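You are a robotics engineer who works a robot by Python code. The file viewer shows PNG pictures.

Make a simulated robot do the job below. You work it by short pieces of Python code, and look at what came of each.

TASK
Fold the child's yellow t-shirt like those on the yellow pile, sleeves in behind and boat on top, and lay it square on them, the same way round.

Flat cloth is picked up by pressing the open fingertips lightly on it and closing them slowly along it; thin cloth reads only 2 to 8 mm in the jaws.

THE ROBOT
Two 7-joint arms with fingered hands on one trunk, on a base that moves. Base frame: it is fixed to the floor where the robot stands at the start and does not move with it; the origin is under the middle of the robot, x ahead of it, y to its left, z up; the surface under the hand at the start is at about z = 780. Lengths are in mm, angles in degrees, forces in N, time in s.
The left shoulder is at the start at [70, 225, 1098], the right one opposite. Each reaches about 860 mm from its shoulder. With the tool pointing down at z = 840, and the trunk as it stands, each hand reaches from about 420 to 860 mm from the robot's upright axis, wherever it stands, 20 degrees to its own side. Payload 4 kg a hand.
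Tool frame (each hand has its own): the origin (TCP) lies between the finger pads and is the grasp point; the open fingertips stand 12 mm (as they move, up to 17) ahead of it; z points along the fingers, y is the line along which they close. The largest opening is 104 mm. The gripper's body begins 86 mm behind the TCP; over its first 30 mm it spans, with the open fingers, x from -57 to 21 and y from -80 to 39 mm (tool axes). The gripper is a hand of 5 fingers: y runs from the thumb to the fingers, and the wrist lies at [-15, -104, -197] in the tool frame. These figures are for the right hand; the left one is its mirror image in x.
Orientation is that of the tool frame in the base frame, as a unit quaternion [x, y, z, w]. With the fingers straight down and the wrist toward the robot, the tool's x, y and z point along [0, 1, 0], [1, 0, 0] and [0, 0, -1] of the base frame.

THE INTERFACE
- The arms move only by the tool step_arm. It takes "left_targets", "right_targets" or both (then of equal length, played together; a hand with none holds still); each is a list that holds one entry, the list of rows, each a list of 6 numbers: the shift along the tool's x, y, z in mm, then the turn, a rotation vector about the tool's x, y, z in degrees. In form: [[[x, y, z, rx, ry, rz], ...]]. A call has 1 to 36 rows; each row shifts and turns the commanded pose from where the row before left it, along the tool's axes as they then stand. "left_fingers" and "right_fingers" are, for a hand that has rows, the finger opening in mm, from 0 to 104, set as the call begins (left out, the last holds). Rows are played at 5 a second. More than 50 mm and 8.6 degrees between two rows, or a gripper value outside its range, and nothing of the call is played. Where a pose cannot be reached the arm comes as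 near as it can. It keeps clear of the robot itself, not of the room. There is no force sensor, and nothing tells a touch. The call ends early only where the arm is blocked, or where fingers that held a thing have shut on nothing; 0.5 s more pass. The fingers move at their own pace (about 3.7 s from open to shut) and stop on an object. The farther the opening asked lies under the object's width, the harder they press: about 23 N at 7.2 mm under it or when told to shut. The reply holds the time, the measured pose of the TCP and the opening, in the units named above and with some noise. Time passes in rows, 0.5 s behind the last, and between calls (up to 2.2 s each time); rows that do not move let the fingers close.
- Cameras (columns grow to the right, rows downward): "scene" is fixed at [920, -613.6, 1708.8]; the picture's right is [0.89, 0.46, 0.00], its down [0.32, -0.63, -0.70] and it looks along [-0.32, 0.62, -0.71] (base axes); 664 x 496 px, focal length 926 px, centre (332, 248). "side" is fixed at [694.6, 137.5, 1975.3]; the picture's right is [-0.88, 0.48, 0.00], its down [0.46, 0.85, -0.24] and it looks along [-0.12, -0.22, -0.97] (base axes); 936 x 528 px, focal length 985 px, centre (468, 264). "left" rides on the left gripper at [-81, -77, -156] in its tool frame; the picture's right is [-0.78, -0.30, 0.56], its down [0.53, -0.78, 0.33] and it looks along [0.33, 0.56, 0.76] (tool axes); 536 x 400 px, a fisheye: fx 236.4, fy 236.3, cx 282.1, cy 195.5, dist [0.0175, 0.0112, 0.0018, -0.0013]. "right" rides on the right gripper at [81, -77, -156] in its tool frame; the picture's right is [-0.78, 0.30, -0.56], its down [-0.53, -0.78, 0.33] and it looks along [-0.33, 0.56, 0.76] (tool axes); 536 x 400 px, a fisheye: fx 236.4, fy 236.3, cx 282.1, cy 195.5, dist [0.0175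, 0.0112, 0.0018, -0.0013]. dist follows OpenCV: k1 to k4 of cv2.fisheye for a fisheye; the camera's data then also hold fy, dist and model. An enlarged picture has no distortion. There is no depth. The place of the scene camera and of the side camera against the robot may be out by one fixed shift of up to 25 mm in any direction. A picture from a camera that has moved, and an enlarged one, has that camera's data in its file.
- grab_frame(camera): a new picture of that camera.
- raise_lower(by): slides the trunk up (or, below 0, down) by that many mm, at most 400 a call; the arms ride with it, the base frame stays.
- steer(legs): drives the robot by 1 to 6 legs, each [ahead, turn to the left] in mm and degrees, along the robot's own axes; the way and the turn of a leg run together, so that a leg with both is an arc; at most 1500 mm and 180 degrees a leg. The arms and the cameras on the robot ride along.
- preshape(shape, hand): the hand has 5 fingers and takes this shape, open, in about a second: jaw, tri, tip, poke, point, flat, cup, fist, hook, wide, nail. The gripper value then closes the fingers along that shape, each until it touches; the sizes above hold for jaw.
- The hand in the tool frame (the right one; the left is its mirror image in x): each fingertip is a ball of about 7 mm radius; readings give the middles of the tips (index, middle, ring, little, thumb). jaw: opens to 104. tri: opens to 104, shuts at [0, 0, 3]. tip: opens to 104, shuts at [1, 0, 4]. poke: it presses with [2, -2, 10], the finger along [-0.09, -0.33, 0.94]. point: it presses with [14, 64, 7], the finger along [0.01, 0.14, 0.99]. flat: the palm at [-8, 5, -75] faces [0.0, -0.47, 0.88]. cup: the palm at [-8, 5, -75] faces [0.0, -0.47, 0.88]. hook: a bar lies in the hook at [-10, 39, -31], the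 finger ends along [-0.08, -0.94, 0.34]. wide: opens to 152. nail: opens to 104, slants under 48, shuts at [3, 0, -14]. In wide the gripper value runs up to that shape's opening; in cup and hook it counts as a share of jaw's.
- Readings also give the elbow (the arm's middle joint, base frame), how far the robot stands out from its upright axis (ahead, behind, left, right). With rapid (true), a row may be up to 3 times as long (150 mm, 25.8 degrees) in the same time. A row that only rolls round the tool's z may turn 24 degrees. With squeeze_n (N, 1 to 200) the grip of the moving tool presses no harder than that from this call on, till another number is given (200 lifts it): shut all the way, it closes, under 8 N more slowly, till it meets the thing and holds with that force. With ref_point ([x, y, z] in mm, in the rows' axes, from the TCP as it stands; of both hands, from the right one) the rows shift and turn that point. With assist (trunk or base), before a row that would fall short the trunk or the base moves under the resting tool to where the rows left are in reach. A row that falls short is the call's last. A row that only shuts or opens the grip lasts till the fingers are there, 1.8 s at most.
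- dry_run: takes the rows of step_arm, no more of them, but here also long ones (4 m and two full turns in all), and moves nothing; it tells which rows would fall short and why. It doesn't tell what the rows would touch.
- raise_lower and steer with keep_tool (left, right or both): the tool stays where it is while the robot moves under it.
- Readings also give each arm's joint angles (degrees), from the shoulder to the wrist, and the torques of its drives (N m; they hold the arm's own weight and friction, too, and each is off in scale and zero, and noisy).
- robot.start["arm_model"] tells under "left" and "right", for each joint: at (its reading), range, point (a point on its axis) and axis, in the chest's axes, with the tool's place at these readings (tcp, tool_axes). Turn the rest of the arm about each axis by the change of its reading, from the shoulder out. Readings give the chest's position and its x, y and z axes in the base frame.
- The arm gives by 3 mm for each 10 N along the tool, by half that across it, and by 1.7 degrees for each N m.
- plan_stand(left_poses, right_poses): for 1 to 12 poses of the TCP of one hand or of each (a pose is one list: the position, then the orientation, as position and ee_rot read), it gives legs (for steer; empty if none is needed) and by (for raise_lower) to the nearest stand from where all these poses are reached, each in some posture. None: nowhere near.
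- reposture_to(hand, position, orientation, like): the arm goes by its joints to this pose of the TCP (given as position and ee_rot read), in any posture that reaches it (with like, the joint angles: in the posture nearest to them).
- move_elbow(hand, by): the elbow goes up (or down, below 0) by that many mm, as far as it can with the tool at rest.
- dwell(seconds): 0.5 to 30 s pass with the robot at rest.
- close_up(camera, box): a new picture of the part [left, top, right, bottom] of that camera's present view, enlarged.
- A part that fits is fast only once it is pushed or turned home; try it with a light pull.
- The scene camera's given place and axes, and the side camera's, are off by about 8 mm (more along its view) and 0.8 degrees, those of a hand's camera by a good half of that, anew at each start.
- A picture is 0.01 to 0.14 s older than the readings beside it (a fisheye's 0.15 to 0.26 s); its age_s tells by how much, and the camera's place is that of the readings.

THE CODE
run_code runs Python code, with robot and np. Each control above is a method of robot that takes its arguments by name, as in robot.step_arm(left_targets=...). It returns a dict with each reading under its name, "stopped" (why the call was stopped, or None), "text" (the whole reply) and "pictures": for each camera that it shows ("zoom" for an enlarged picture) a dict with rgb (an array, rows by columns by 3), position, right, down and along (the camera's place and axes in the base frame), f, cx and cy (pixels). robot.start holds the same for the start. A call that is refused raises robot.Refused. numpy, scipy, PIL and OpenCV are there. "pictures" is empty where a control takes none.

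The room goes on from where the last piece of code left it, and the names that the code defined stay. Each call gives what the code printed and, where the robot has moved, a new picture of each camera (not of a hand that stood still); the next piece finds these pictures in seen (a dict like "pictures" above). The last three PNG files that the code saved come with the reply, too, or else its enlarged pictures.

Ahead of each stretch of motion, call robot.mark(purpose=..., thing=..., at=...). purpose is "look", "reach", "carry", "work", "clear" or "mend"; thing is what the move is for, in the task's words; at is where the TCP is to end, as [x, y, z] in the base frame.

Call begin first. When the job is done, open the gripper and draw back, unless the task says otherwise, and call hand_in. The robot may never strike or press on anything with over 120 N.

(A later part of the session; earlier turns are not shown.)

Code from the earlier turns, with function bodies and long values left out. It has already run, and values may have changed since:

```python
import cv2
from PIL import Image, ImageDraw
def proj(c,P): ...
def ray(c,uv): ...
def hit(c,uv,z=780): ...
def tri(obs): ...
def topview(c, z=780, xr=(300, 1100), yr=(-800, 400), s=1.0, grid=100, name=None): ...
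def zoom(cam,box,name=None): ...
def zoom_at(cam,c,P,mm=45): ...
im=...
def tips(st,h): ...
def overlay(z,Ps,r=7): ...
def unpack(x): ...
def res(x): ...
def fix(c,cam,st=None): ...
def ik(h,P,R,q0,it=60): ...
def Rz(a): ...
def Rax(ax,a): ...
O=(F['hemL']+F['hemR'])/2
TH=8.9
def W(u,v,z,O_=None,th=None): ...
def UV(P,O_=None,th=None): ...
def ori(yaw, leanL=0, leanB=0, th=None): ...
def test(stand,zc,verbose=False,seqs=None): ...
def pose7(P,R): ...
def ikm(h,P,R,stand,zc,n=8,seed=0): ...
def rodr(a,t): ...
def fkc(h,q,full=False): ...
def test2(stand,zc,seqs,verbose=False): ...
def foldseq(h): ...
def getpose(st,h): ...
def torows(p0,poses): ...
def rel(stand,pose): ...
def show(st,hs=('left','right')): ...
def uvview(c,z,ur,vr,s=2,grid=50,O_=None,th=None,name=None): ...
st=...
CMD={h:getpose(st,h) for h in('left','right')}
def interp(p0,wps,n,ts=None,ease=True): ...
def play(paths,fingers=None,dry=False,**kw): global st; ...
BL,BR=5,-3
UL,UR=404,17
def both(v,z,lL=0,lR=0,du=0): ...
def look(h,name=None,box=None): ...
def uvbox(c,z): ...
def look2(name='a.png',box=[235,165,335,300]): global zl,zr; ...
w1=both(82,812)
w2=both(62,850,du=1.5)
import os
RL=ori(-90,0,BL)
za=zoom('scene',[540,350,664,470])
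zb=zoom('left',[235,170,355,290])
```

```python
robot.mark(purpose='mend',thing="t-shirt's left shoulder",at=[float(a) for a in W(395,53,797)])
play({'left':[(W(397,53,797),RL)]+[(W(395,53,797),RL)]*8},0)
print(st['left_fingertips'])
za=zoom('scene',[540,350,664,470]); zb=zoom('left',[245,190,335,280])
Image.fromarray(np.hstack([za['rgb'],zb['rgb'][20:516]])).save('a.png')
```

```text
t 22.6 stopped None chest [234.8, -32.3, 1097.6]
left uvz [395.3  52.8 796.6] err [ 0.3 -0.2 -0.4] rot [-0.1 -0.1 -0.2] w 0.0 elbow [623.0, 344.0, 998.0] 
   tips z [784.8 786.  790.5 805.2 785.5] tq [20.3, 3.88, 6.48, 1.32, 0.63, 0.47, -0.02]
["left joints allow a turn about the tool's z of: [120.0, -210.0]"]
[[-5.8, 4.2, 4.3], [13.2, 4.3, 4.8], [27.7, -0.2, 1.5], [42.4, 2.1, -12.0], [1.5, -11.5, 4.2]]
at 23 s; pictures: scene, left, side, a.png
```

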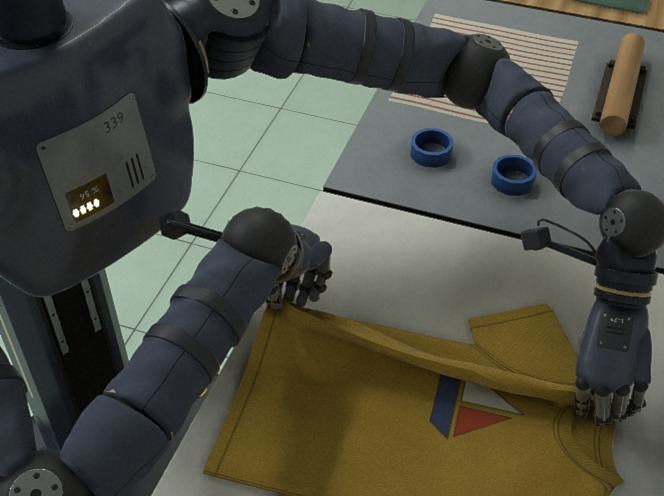

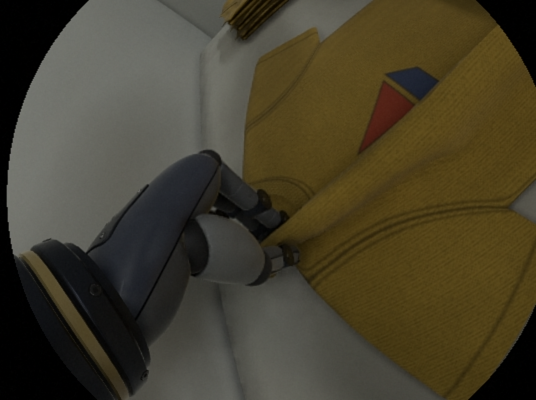

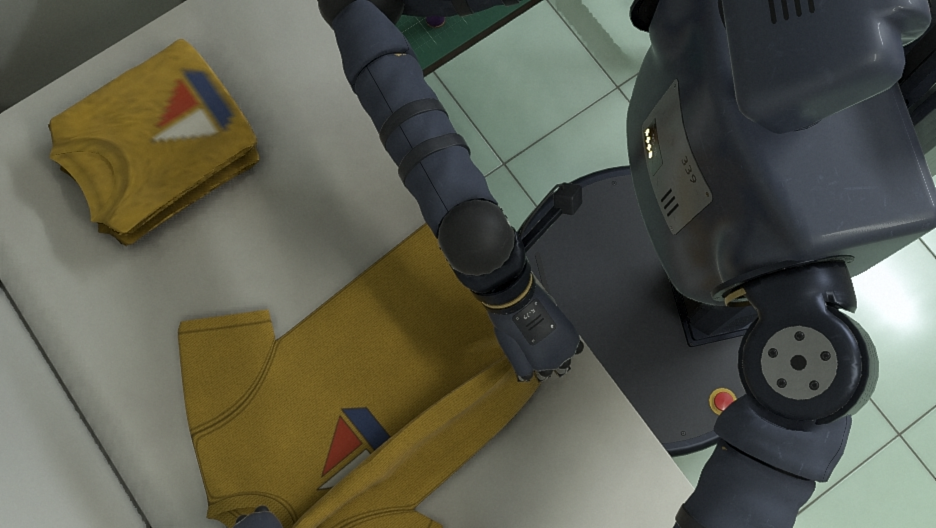

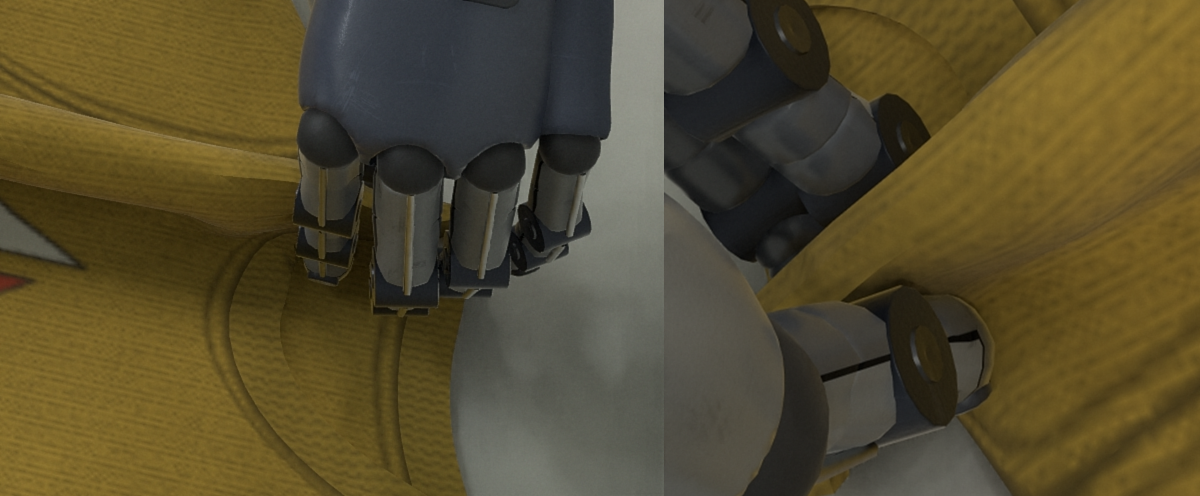

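```python
UL,UR=396,15.5
robot.mark(purpose='work',thing="t-shirt's left side and sleeve, folded behind",at=[float(a) for a in W(UL,-75,948)])
pl=interp(CMD['left'],[both(45,825)['left'],both(20,865)['left'],both(-75,948)['left']],14,ts=[0,0.2,0.42,1])
pr=interp(CMD['right'],[both(48,856)['right'],both(20,870)['right'],both(-75,948)['right']],14,ts=[0,0.2,0.42,1])
play({'left':pl,'right':pr})
print(st['left_fingertips'],st['right_fingertips'])
```

```text
t 25.9 stopped None chest [234.9, -32.7, 1097.1]
left uvz [396.3 -75.3 947.4] err [ 0.3 -0.3 -0.6] rot [-0.1 -0.1 -0.2] w 0.0 elbow [682.1, 245.0, 1060.0] 
   tips z [935.5 935.1 942.5 956.  937.1] tq [25.92, 0.63, 6.32, 1.21, 0.35, 0.56, 0.03]
right uvz [ 15.5 -75.2 948.3] err [ 0.  -0.2  0.3] rot [ 0.1  0.1 -0. ] w 0.0 elbow [470.0, -503.0, 1060.0] 
   tips z [938.  936.8 939.1 950.8 938.2] tq [12.54, 0.53, 8.15, -0.9, 0.53, 0.83, 0.25]
["left joints allow a turn about the tool's z of: [50.0, -180.0]", "right joints allow a turn about the tool's z of: [200.0, -170.0]"]
[[-7.4, 3.3, 4.3], [10.7, 4.4, 6.3], [26.7, -1.0, 0.2], [42.4, 2.1, -12.0], [-0.1, -11.2, 3.3]] [[6.1, 3.3, 3.6], [-9.7, 3.9, 4.0], [-27.9, 0.1, 0.7], [-43.0, 2.2, -11.9], [0.3, -12.6, 3.1]]
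at 26 s; pictures: scene, right, left, side
```

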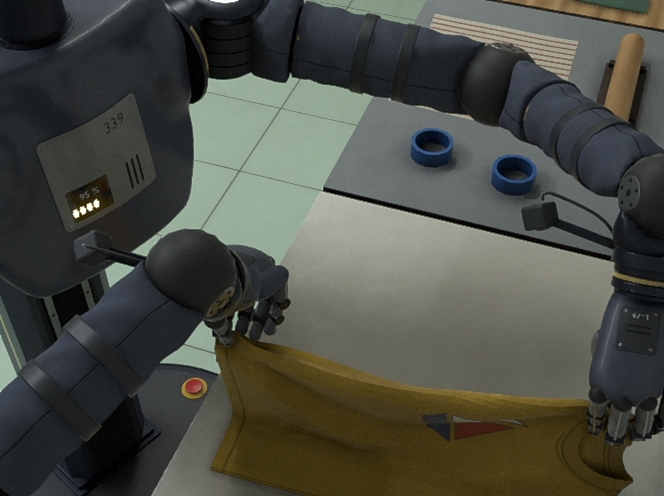

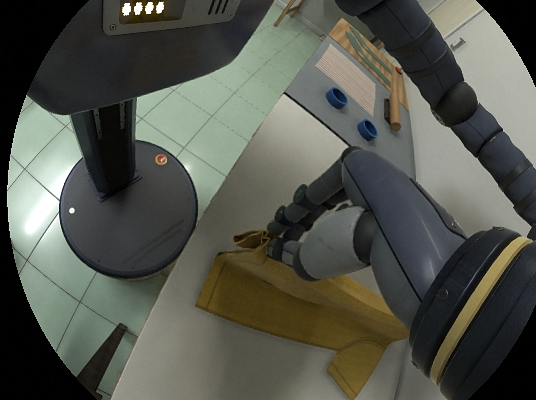

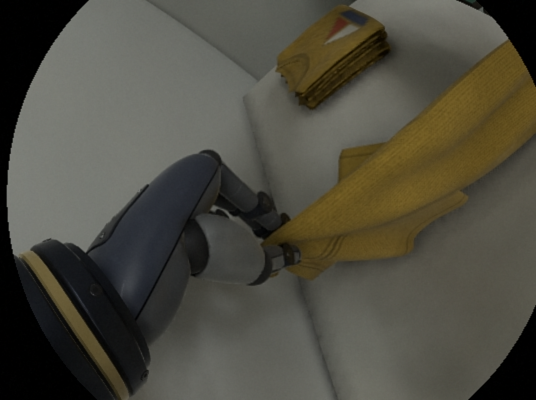

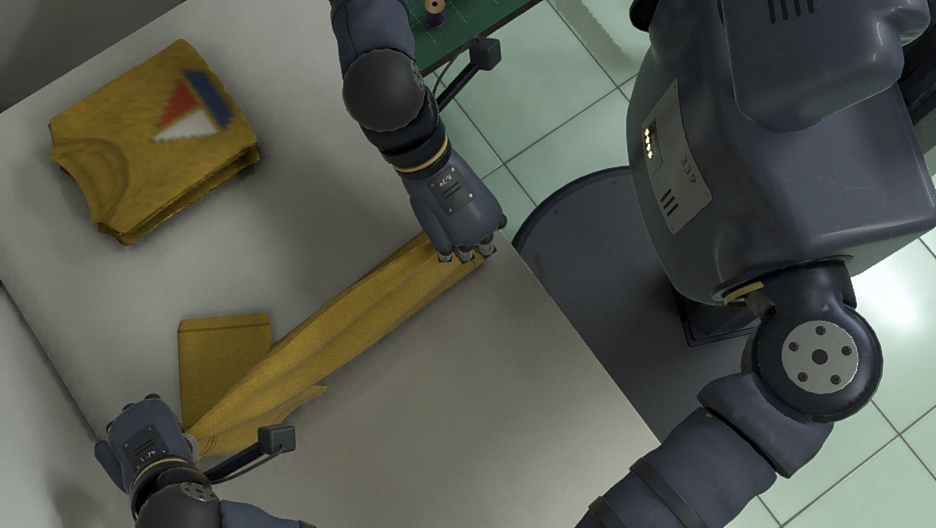

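```python
za=fix(zoom('side',[160,220,520,480],'a.png'),'side')
zb=fix(zoom('left',[260,110,490,300],'b.png'),'left',st)
zc=fix(zoom('right',[185,210,315,330],'c.png'),'right',st)
```

```text
at 26 s; pictures: a.png, b.png, c.png
```

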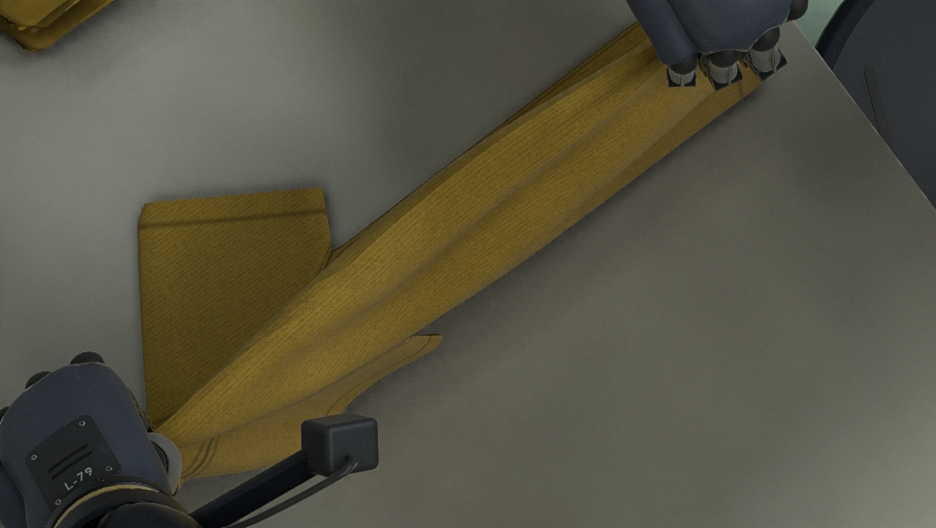

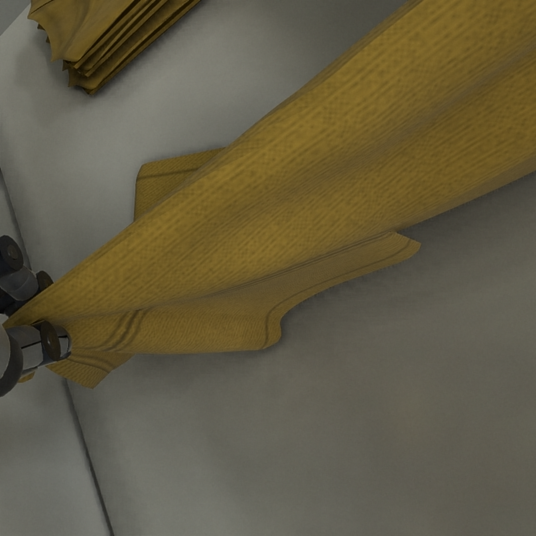

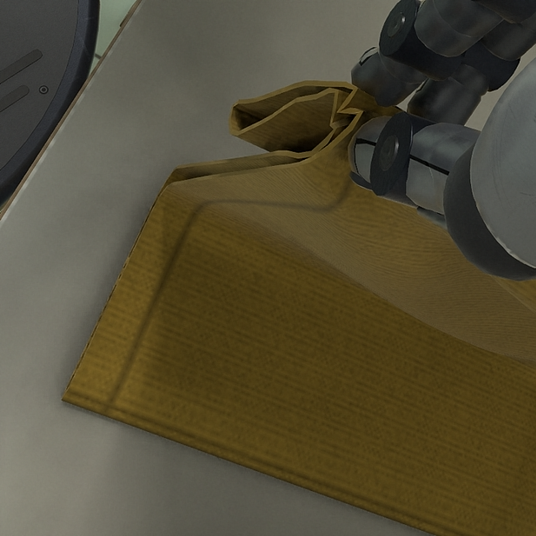

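```python
def T3(o):
    p,e=tri(o); return UV(p),e
print('sleeve low corner',T3([(za,(441,338)),(zb,(421,245))]))
print('sleeve tip',T3([(za,(345,412)),(zb,(275,345))]))
print('armpit',T3([(za,(412,336)),(zb,(393,232))]))
print('right hem corner',UV(hit(zc,(62,399),783)),'right sleeve',UV(hit(za,(322,187),783)),UV(hit(za,(144,203),783)),'pit',UV(hit(za,(332,250),783)))
d=ray(zc,(233,132))
for z in(900,885,870): print('flap corner if z',z,UV(hit(zc,(233,132),z)))
print('body touch',UV(hit(zc,(168,180),790)))
```

```text
sleeve low corner (array([246.1, -52.4, 837.7]), [0.4, 0.4])
sleeve tip (array([ 290.3,    7.2, 1150.3]), [7.9, 7.9])
armpit (array([256.8, -56.8, 868.3]), [0.8, 0.8])
right hem corner [   7.5 -147.7  783. ] right sleeve [ 252.4 -180.6  783. ] [ 342.8 -237.3  783. ] pit [ 269.4 -145.4  783. ]
flap corner if z 900 [ -6.1 -81.6 900. ]
flap corner if z 885 [ -2.6 -76.5 885. ]
flap corner if z 870 [  1.  -71.3 870. ]
body touch [  5.4 -71.6 790. ]
at 26 s; pictures: none, as the robot has not moved
```

```python
print(UV(hit(zb,(275,345),783)),UV(hit(zb,(275,345),795)))
rest=[both(35,878,16,12),both(75,850,24,18),both(105,824,30,22),both(128,798,35,25),both(140,830,30,20),both(-10,830),both(-10,793),both(150,940),both(-10,800,-25,-35)]
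play({h:[p[h] for p in rest] for h in('left','right')},dry=True)
w=[both(-45,948,4,3),both(-5,917,10,8),both(35,878,16,12)]
robot.mark(purpose='work',thing="t-shirt's left side and sleeve, folded behind",at=[float(a) for a in W(UL,128,798)])
play({h:interp(CMD[h],[p[h] for p in w],11) for h in('left','right')})
za=fix(zoom('side',[160,220,620,528],'a.png'),'side')
zb=fix(zoom('left',[260,110,490,320]),'left',st)
zc=fix(zoom('right',[165,200,315,350]),'right',st)
Image.fromarray(np.hstack([zb['rgb'],zc['rgb']])).save('b.png')
```

```text
[332.7 -47.7 783. ] [331.6 -45.9 795. ]
every row is in reach
left fingertips at the last pose, as now bent (base frame): [[898.0, -5.0, 795.0], [914.0, -3.0, 794.0], [930.0, 2.0, 803.0], [946.0, -3.0, 814.0], [902.0, 8.0, 801.0]]
right fingertips at the last pose, as now bent (base frame): [[520.0, -58.0, 799.0], [536.0, -56.0, 798.0], [555.0, -58.0, 798.0], [571.0, -61.0, 808.0], [528.0, -71.0, 791.0]]
t 29.1 stopped None chest [234.8, -32.2, 1097.4]
left uvz [396.2  35.5 878.4] err [0.2 0.5 0.4] rot [ 0.3 -0.1 -0.1] w 0.0 elbow [614.0, 358.0, 1001.0] 
   tips z [867.5 867.5 873.2 887.1 865.2] tq [20.05, 3.98, 6.62, 1.22, 1.04, 0.49, -0.04]
right uvz [ 14.4  34.9 877.9] err [-1.1 -0.1 -0.1] rot [0.2 0.3 0.1] w 0.0 elbow [548.0, -383.0, 1065.0] 
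   tips z [867.  865.6 868.6 879.6 870.2] tq [12.13, -0.17, 8.69, -0.47, 0.08, 0.87, 0.19]
["left joints allow a turn about the tool's z of: [120.0, -210.0]", "right joints allow a turn about the tool's z of: [80.0, -110.0]"]
at 30 s; pictures: scene, right, left, side, a.png, b.png
```

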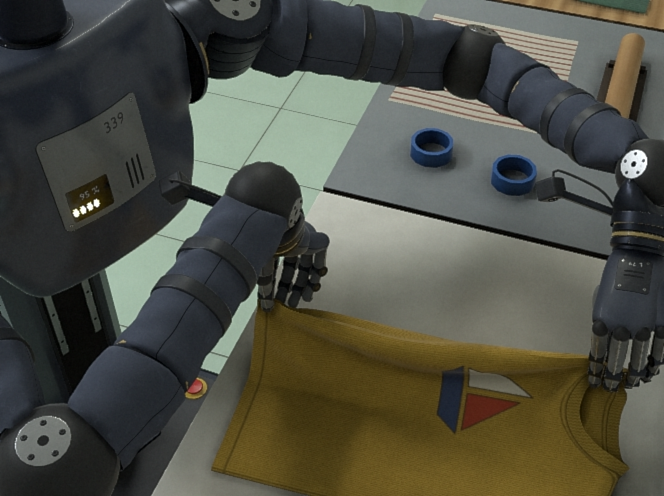

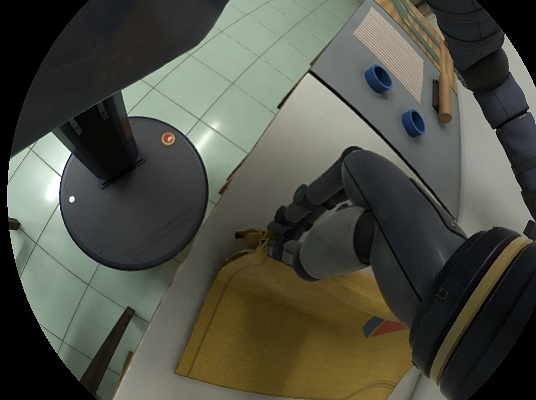

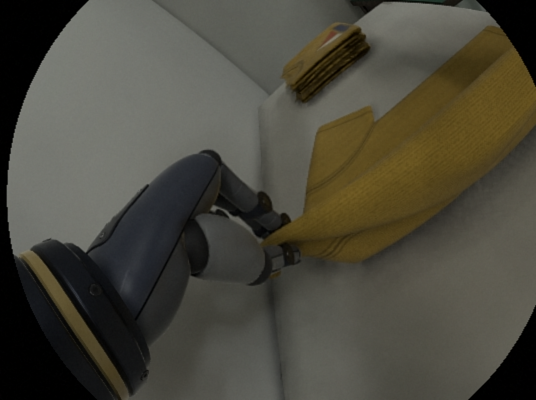

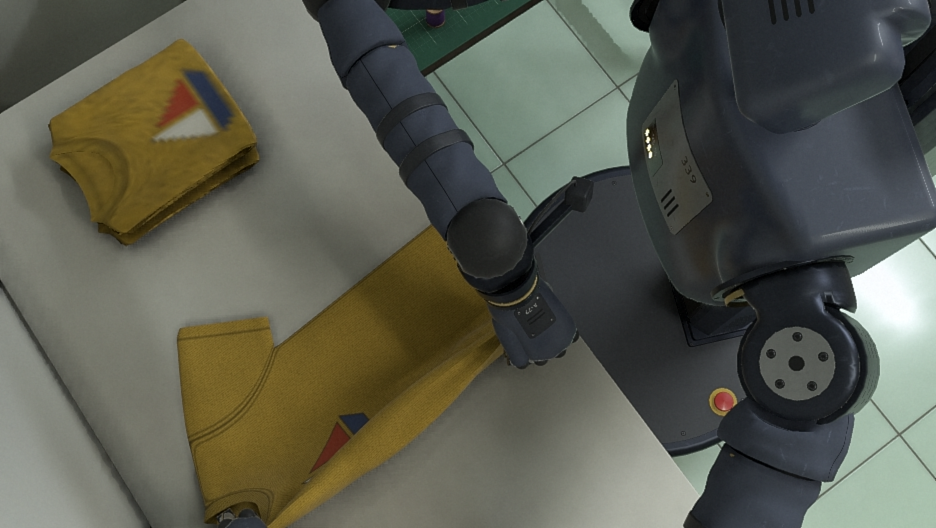

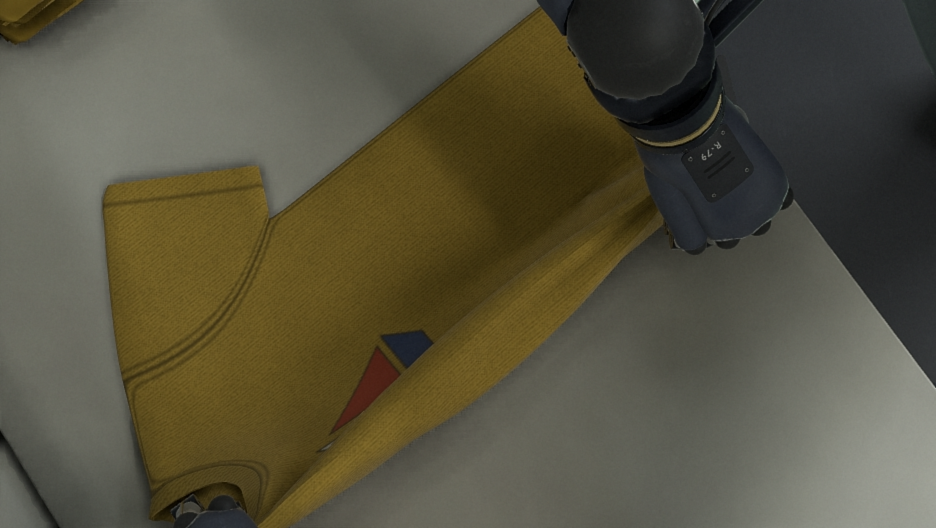

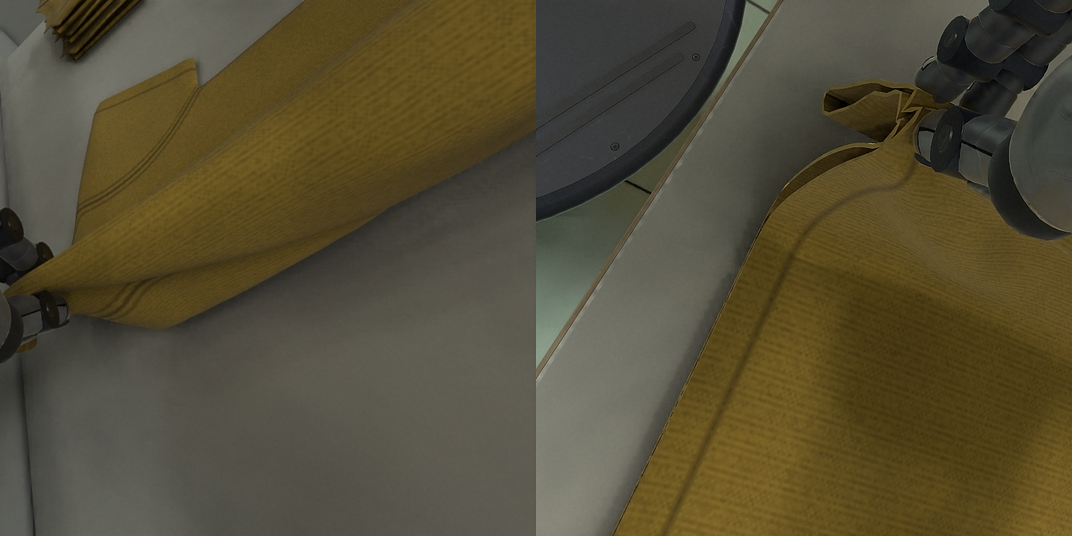

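```python
w=[both(75,851,24,18),both(105,824,30,22),both(128,799,35,25)]
w[-1]['right']=both(128,797.5,35,25)['right']
robot.mark(purpose='work',thing="t-shirt's left side and sleeve, folded behind",at=[float(a) for a in W(UL,128,799)])
play({h:interp(CMD[h],[p[h] for p in w],11) for h in('left','right')})
def pair(bl=[260,110,490,320],br=[165,200,315,350],name='b.png'):
    global zb,zc
    zb=fix(zoom('left',bl),'left',st); zc=fix(zoom('right',br),'right',st)
    Image.fromarray(np.hstack([zb['rgb'],zc['rgb']])).save(name)
pair([240,170,400,320],[205,195,305,295])
```

```text
t 32.2 stopped None chest [234.6, -32.4, 1098.3]
left uvz [395.9 128.4 799.3] err [-0.1  0.4  0.3] rot [-0.1 -0.1 -0. ] w 0.0 elbow [556.0, 389.0, 951.0] 
   tips z [790.1 790.6 793.8 806.9 783.2] tq [15.97, 9.25, 5.37, 1.91, 1.12, 0.11, 0.02]
right uvz [ 14.9 127.6 797.5] err [-0.6 -0.4  0. ] rot [0.3 0.1 0.1] w 0.0 elbow [555.0, -242.0, 1001.0] 
   tips z [785.7 784.7 788.4 798.  792.4] tq [10.08, -3.12, 8.36, 1.23, 0.06, 0.68, 0.19]
["left joints allow a turn about the tool's z of: [100.0, -50.0]", "right joints allow a turn about the tool's z of: [40.0, -20.0]"]
at 32 s; pictures: scene, right, left, side, b.png
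```

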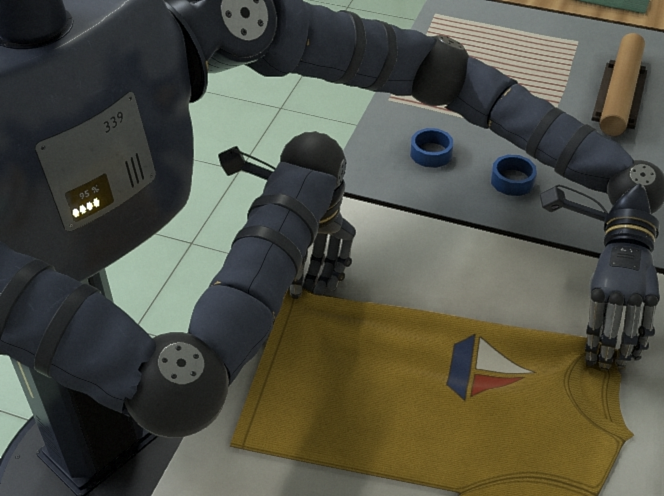

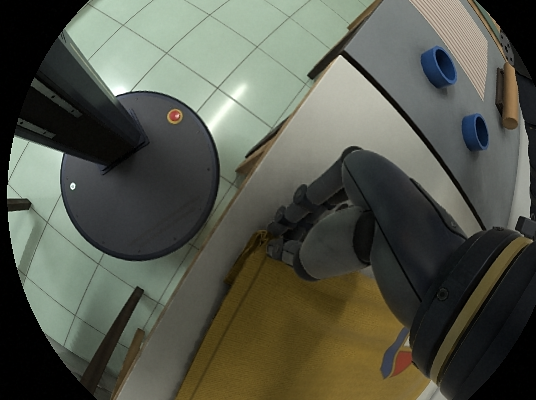

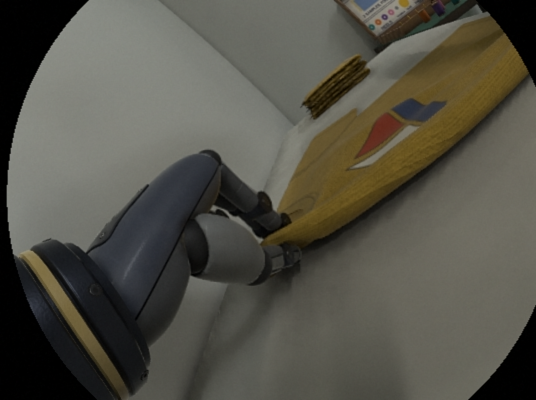

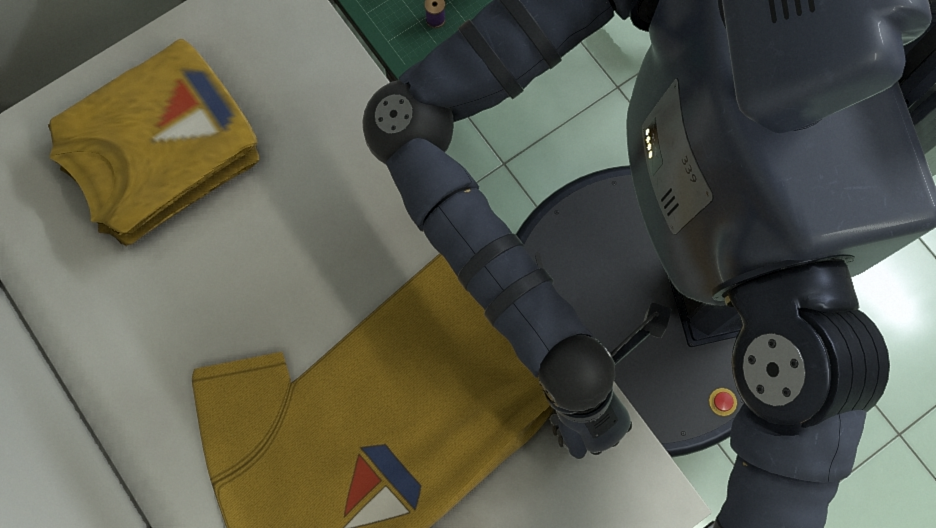

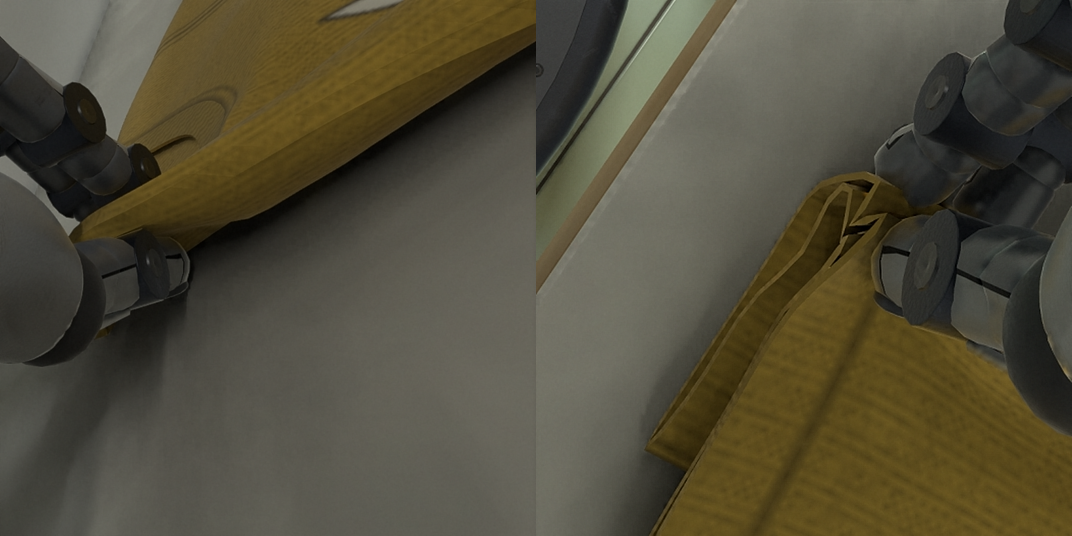

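```python
robot.mark(purpose='clear',thing="t-shirt's left fold",at=[float(a) for a in W(UL,40,885)])
wl=[both(130,801,35,25),both(141,810,35,25),both(160,832,32,22),both(135,875,20,14),both(40,885,0,0)]
play({h:interp(CMD[h],[p[h] for p in wl],20,ts=[0,2,5,9,13,20],ease=False) for h in('left','right')},54)
cN={k:fix(seen[k],k,st) for k in seen} if False else None
def fresh(cam): return fix(robot.grab_frame(camera=cam)['pictures'][cam],cam,st)
def multi(cs_,z,ur,vr,s=1.5,name='a.png',grid=50,**kw):
    ims=[]
    for c in cs_:
        uvview(c,z,ur,vr,s,grid,name='/tmp/_t.png',**kw); ims.append(np.array(Image.open('/tmp/_t.png')))
    Image.fromarray(np.hstack(ims)).save(name)
cS=fix(st['pictures']['side'],'side');cC=fix(st['pictures']['scene'],'scene')
multi([cS,cC],787,(-40,500),(-220,220),s=1.8)
```

```text
t 37.2 stopped None chest [234.8, -32.0, 1097.2]
left uvz [396.4  40.7 885.7] err [0.4 0.7 0.7] rot [-0.2 -0.1  0.1] w 56.3 elbow [637.0, 336.0, 1024.0] 
   tips z [874.2 876.5 881.  893.7 875.4] tq [20.67, 3.12, 6.44, 1.22, 0.69, 0.54, -0.01]
right uvz [ 15.5  39.4 884.6] err [ 0.  -0.6 -0.4] rot [ 0.3  0.1 -0. ] w 54.8 elbow [526.0, -414.0, 1020.0] 
   tips z [874.  872.9 874.8 887.1 874.4] tq [11.92, -0.16, 8.4, 0.43, 0.31, 0.93, 0.2]
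["left joints allow a turn about the tool's z of: [120.0, -210.0]", "right joints allow a turn about the tool's z of: [100.0, -140.0]"]
Traceback (most recent call last):
  File "code33", line 11, in <module>
    cS=fix(st['pictures']['side'],'side');cC=fix(st['pictures']['scene'],'scene')
           ~~~~~~~~~~~~~~^^^^^^^^
KeyError: 'side'
at 37 s; pictures: scene, right, left, side
```

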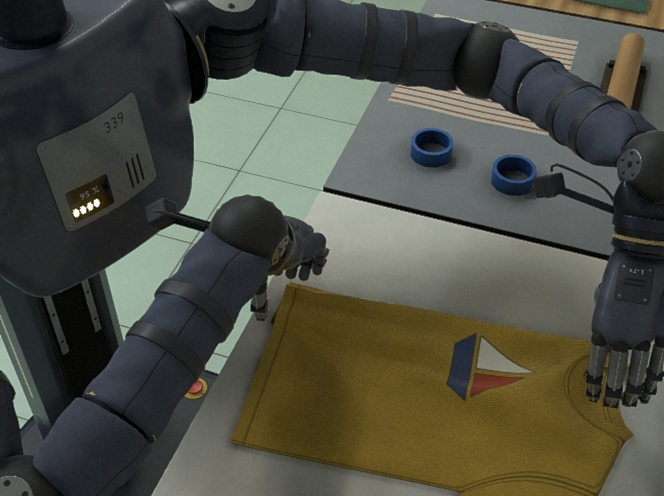

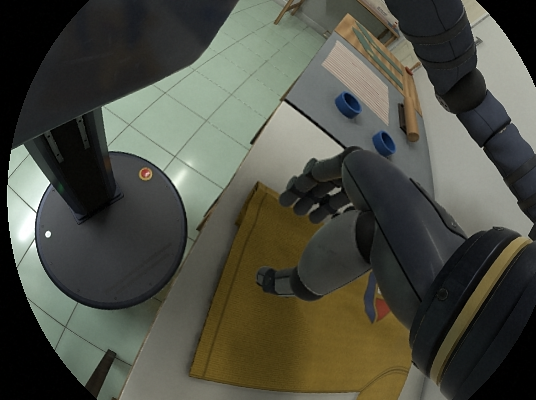

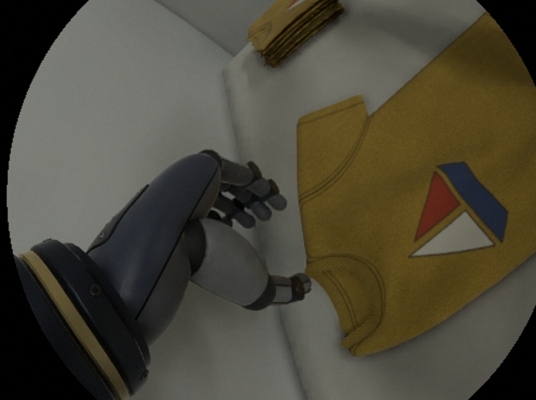

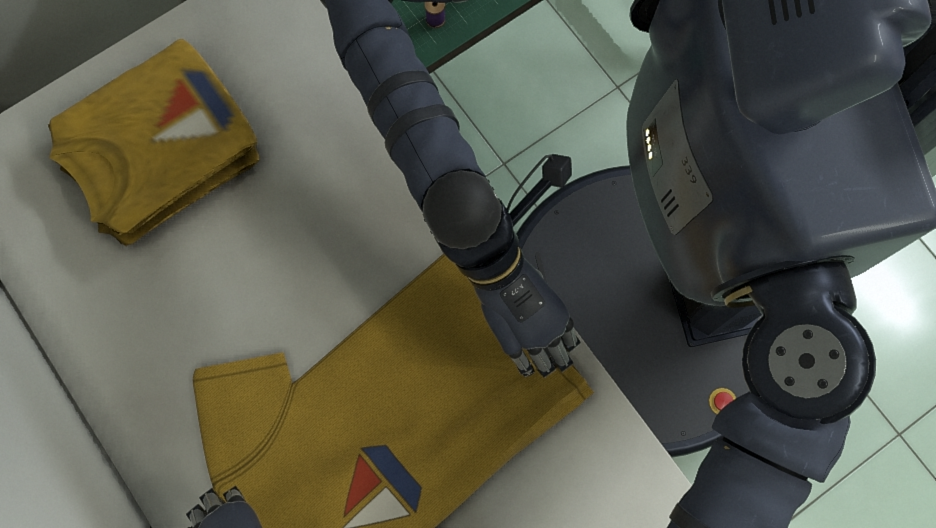

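```python
cN={k:fix(seen[k],k,st) for k in seen}
multi([cN['side'],cN['scene']],787,(-40,500),(-220,220),s=1.8)
multi([cN['left'],cN['right']],787,(-40,500),(-220,220),s=1.8,name='b.png')
pair([290,230,450,370],[185,165,305,300],'c.png')
```

```text
at 37 s; pictures: _t.png, b.png, c.png
```

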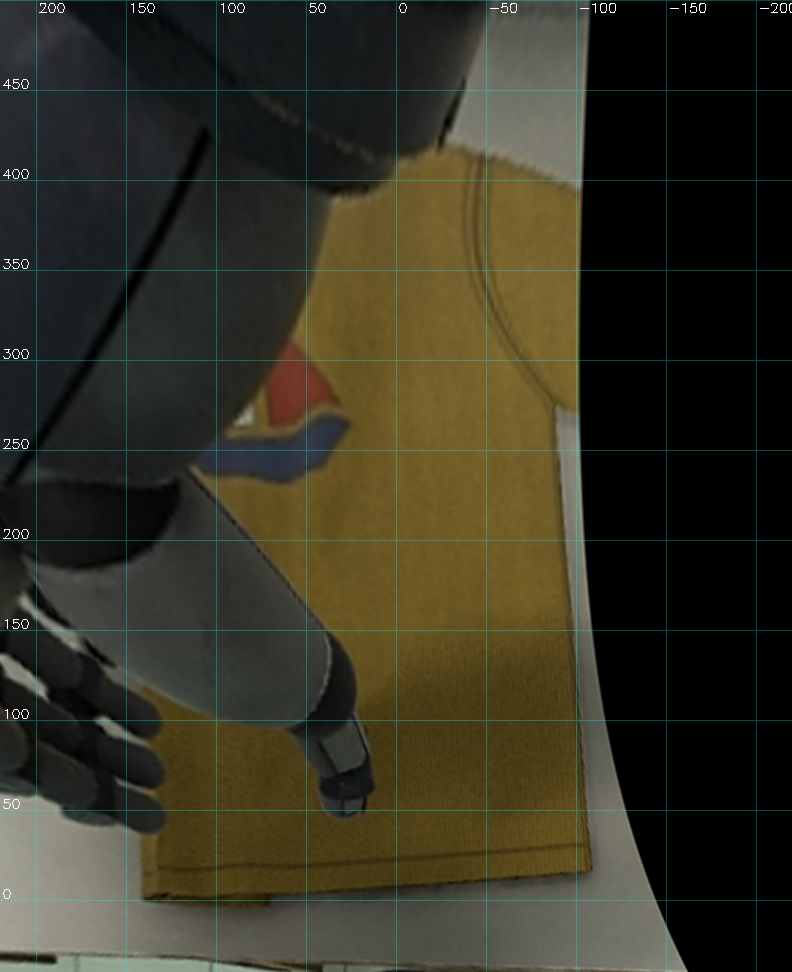

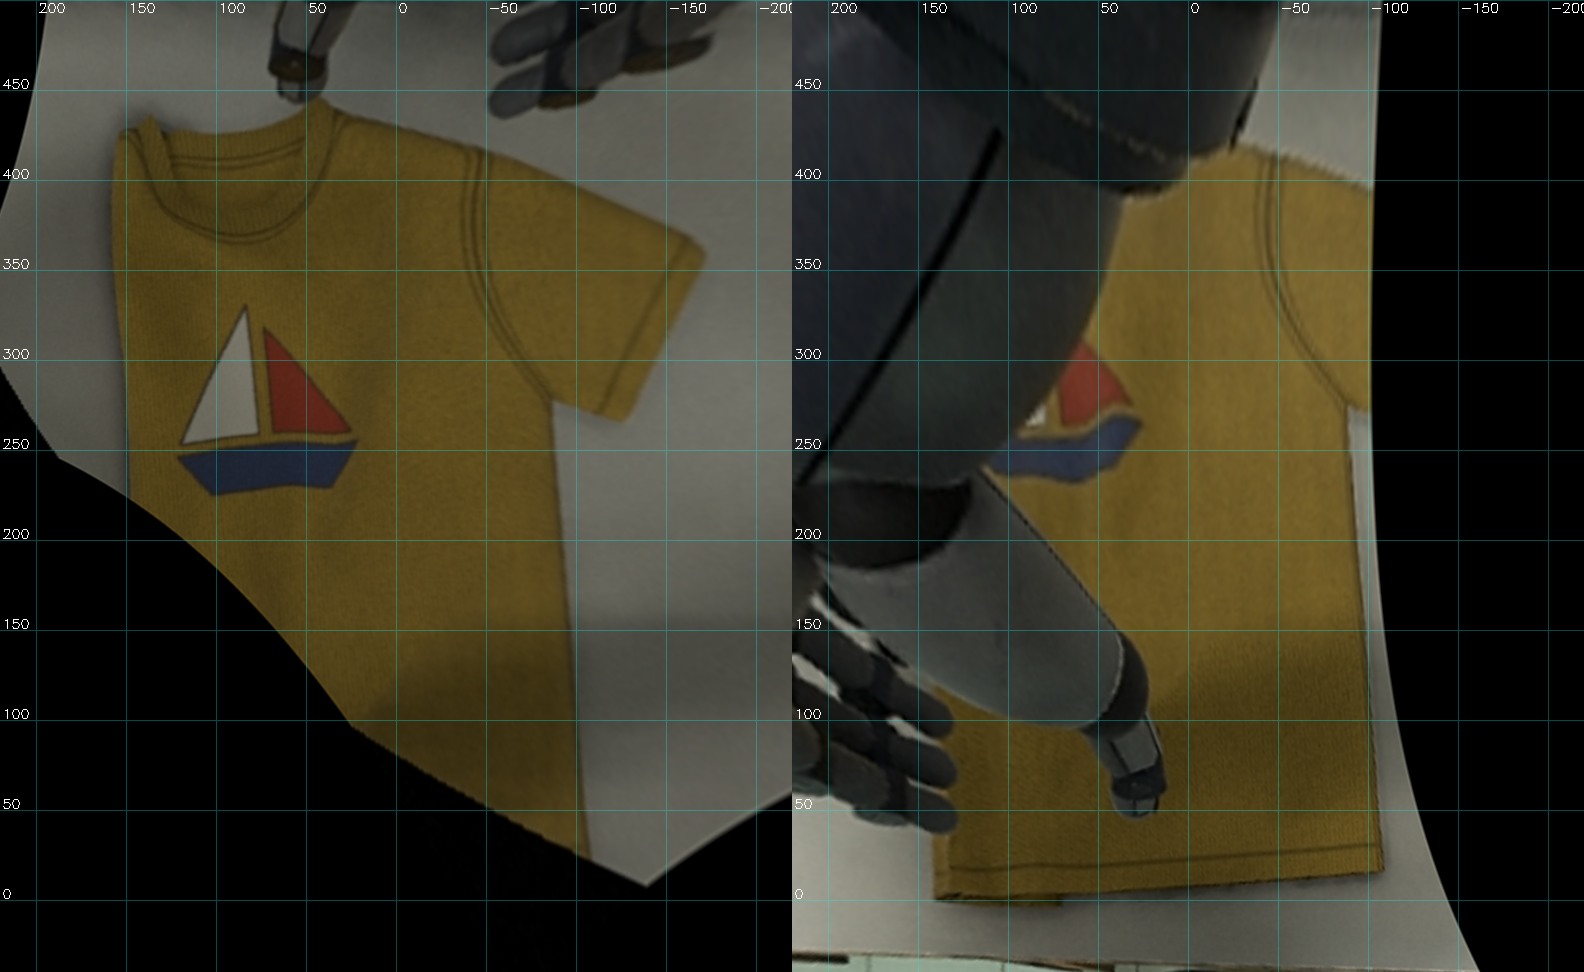

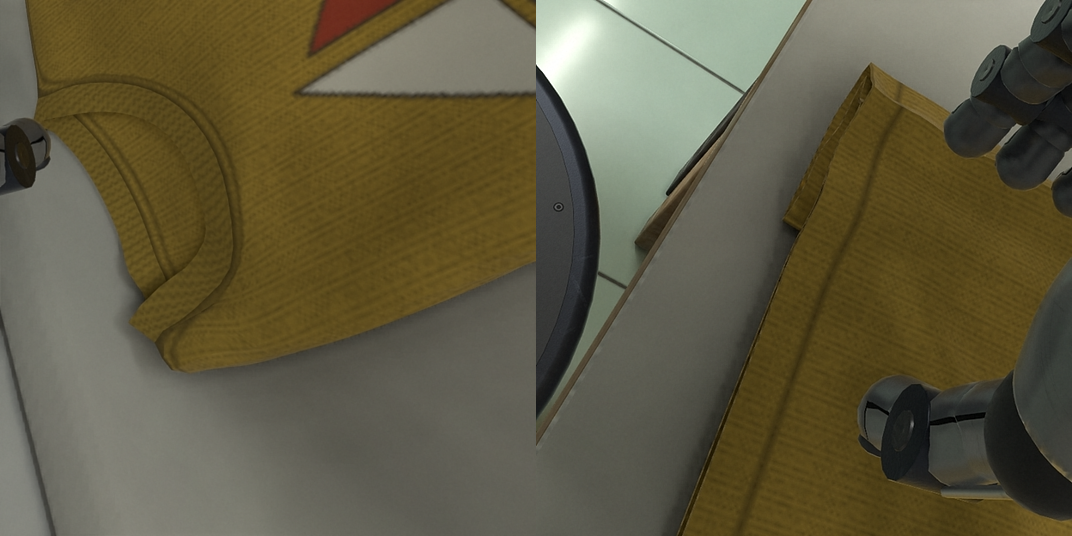

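```python
from scipy import ndimage as ndi
import matplotlib; matplotlib.use('Agg'); import matplotlib.pyplot as plt
def heightmap(ca,cb,ur,vr,zs_,s=1.0,win=9,**kw):
    sc=[]
    def prep(c,z):
        g=uvview(c,z,ur,vr,s*2,0,**kw).astype(np.float32).sum(2)
        g=cv2.GaussianBlur(g,(0,0),1.2)-cv2.GaussianBlur(g,(0,0),5); return g
    for z in zs_:
        a=prep(ca,z);b=prep(cb,z); G=lambda x:cv2.GaussianBlur(x,(0,0),win)
        a=a/np.sqrt(cv2.GaussianBlur(a*a,(0,0),4)+0.3);b=b/np.sqrt(cv2.GaussianBlur(b*b,(0,0),4)+0.3)
        sc.append(G(a*b)/np.sqrt(G(a*a)*G(b*b)+1e-6))
    sc=np.array(sc); return np.array(zs_)[sc.argmax(0)],sc.max(0)
ca=fix(zoom('left',[340,110,536,300]),'left',st); cb=fix(zoom('scene',[400,300,600,470],'a.png'),'scene'); cd=fix(zoom('side',[250,380,480,528]),'side')
fig,ax=plt.subplots(1,2,figsize=(14,8))
for a_,(c1_,c2_) in zip(ax,((ca,cb),(cd,cb))):
    Hm,Sm=heightmap(c1_,c2_,(170,400),(-90,170),np.arange(778,815,0.7),win=12)
    im=a_.imshow(np.where(Sm>0.25,Hm,np.nan),extent=(170,-90,170,400),cmap='turbo',vmin=780,vmax=810)
plt.colorbar(im);plt.tight_layout();plt.savefig('b.png');plt.close()
```

```text
Traceback (most recent call last):
  File "code35", line 2, in <module>
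    import matplotlib; matplotlib.use('Agg'); import matplotlib.pyplot as plt
    ^^^^^^^^^^^^^^^^^
ModuleNotFoundError: No module named 'matplotlib'
at 37 s; pictures: none, as the robot has not moved
```

```python
def heightmap(ca,cb,ur,vr,zs_,s=1.0,win=9,**kw):
    sc=[]
    def prep(c,z):
        g=uvview(c,z,ur,vr,s*2,0,**kw).astype(np.float32).sum(2)
        g=cv2.GaussianBlur(g,(0,0),1.2)-cv2.GaussianBlur(g,(0,0),5); return g
    for z in zs_:
        a=prep(ca,z);b=prep(cb,z); G=lambda x:cv2.GaussianBlur(x,(0,0),win)
        a=a/np.sqrt(cv2.GaussianBlur(a*a,(0,0),4)+0.3);b=b/np.sqrt(cv2.GaussianBlur(b*b,(0,0),4)+0.3)
        sc.append(G(a*b)/np.sqrt(G(a*a)*G(b*b)+1e-6))
    sc=np.array(sc); return np.array(zs_)[sc.argmax(0)],sc.max(0)
def hm_img(Hm,Sm,ur,vr,z0=780,z1=810,thr=0.25):
    im=cv2.applyColorMap(np.clip((Hm-z0)/(z1-z0)*255,0,255).astype(np.uint8),cv2.COLORMAP_TURBO)[...,::-1].copy(); im[Sm<thr]=0
    for u in range(int(np.ceil(ur[0]/25)*25),ur[1],25):
        for v in range(int(np.ceil(vr[0]/25)*25),vr[1],25):
            r=int((ur[1]-u)*2);c=int((vr[1]-v)*2)
            if r<im.shape[0] and c<im.shape[1] and Sm[r,c]>thr: cv2.putText(im,'%d'%round(Hm[r,c]-780),(c-8,r+4),0,0.42,(255,255,255),1)
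    for u in range(int(np.ceil(ur[0]/50)*50),ur[1],50): cv2.putText(im,'u%d'%u,(0,int((ur[1]-u)*2)+14),0,0.42,(255,255,0),1)
    for v in range(int(np.ceil(vr[0]/50)*50),vr[1],50): cv2.putText(im,'v%d'%v,(int((vr[1]-v)*2)-10,10),0,0.42,(255,255,0),1)
    return im
ca=fix(zoom('left',[340,110,536,300]),'left',st); cb=fix(zoom('scene',[400,300,600,470],'a.png'),'scene'); cd=fix(zoom('side',[250,380,480,528]),'side')
ims=[]
for c1_,c2_ in ((ca,cb),(cd,cb),(ca,cd)):
    Hm,Sm=heightmap(c1_,c2_,(170,400),(-90,170),np.arange(778,815,0.7),win=12); ims.append(hm_img(Hm,Sm,(170,400),(-90,170)))
Image.fromarray(np.hstack(ims)).save('b.png')
```

```text
at 37 s; pictures: a.png, b.png
```

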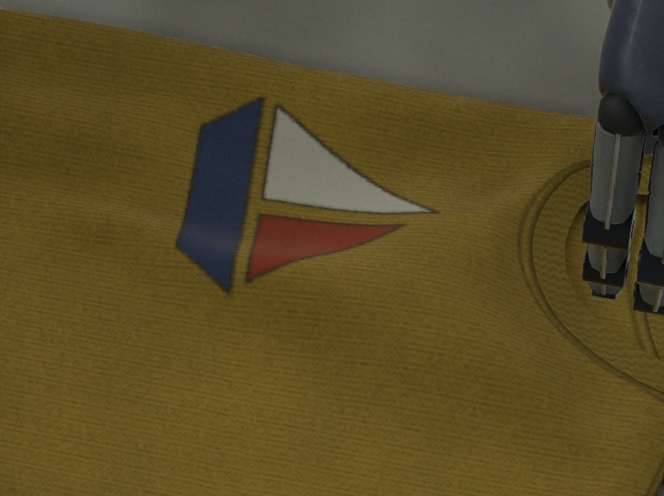

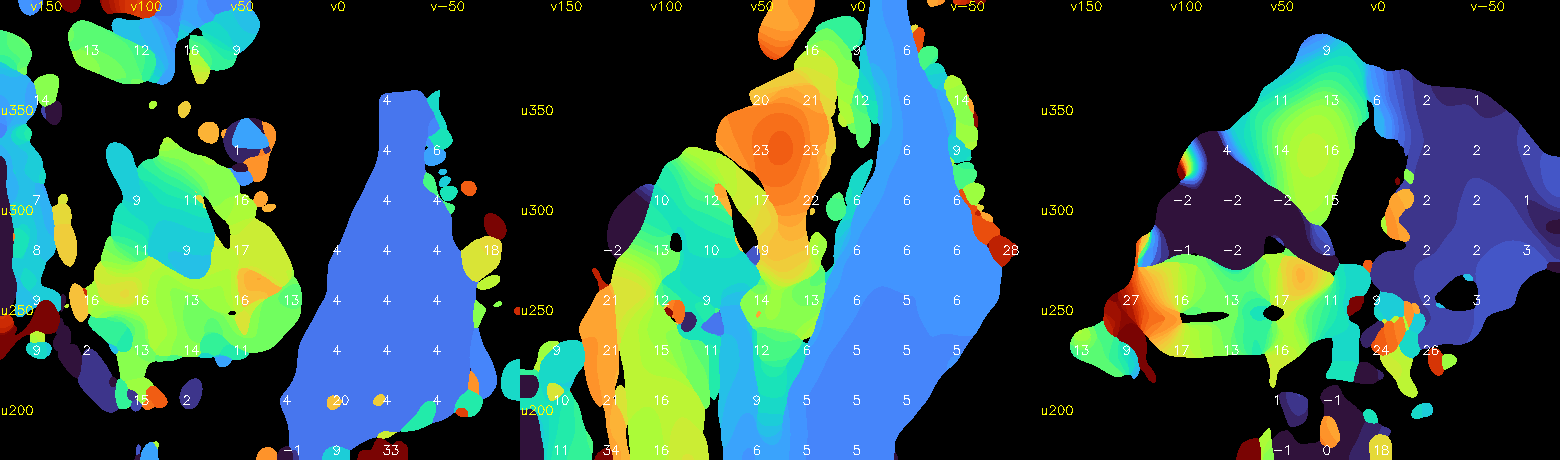

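```python
O1,TH1=O.copy(),TH
O=W(2.6,58.5,0); TH=13.5
UL,UR=390,17
test_=[both(-91,792.5),both(-40,850),both(70,940),both(130,945),both(0,870,-12,-16),both(-85,800,-25,-35)]
play({h:[p[h] for p in test_] for h in('left','right')},dry=True)
robot.mark(purpose='reach',thing="t-shirt's right fold line, at shoulder and hem",at=[float(a) for a in W(UL,-91,792.5)])
w=[both(-82,835),both(-91,805),both(-91,792.5)]
play({h:interp(CMD[h],[p[h] for p in w],10,ts=[0,5,7.6,10]) for h in('left','right')})
print(st['left_fingertips'],st['right_fingertips'])
look2('a.png',[225,160,345,310])
```

```text
every row is in reach
left fingertips at the last pose, as now bent (base frame): [[906.0, -18.0, 781.0], [923.0, -13.0, 783.0], [939.0, -11.0, 788.0], [955.0, -15.0, 799.0], [895.0, 45.0, 813.0]]
right fingertips at the last pose, as now bent (base frame): [[528.0, -48.0, 816.0], [544.0, -43.0, 816.0], [561.0, -41.0, 817.0], [578.0, -43.0, 828.0], [546.0, -103.0, 777.0]]
t 39.6 stopped None chest [234.5, -32.4, 1097.3]
left uvz [390.5 -90.9 793.1] err [0.5 0.1 0.6] rot [-0.  -0.  -0.2] w 48.7 elbow [640.0, 306.0, 984.0] 
   tips z [781.7 783.6 788.4 802.4 782.7] tq [20.7, 2.87, 5.84, 1.38, 0.32, 0.42, -0.05]
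right uvz [ 16.6 -91.9 793.9] err [-0.4 -0.9  1.4] rot [-0.1 -0.   0.1] w 54.6 elbow [474.0, -465.0, 972.0] 
   tips z [783.6 782.8 784.5 796.8 783.7] tq [11.25, 1.19, 7.16, 1.46, 0.15, 0.58, 0.22]
["left joints allow a turn about the tool's z of: [70.0, -200.0]", "right joints allow a turn about the tool's z of: [110.0, -160.0]"]
[[-5.7, 31.0, 3.9], [11.0, 32.7, 3.5], [27.1, 30.0, 0.1], [42.7, 31.1, -12.6], [-0.5, -29.9, 3.4]] [[5.3, 34.1, 3.7], [-10.6, 35.3, 3.6], [-26.8, 34.9, 1.1], [-42.6, 36.5, -12.1], [0.6, -34.9, 3.2]]
at 40 s; pictures: scene, right, left, side, a.png
```

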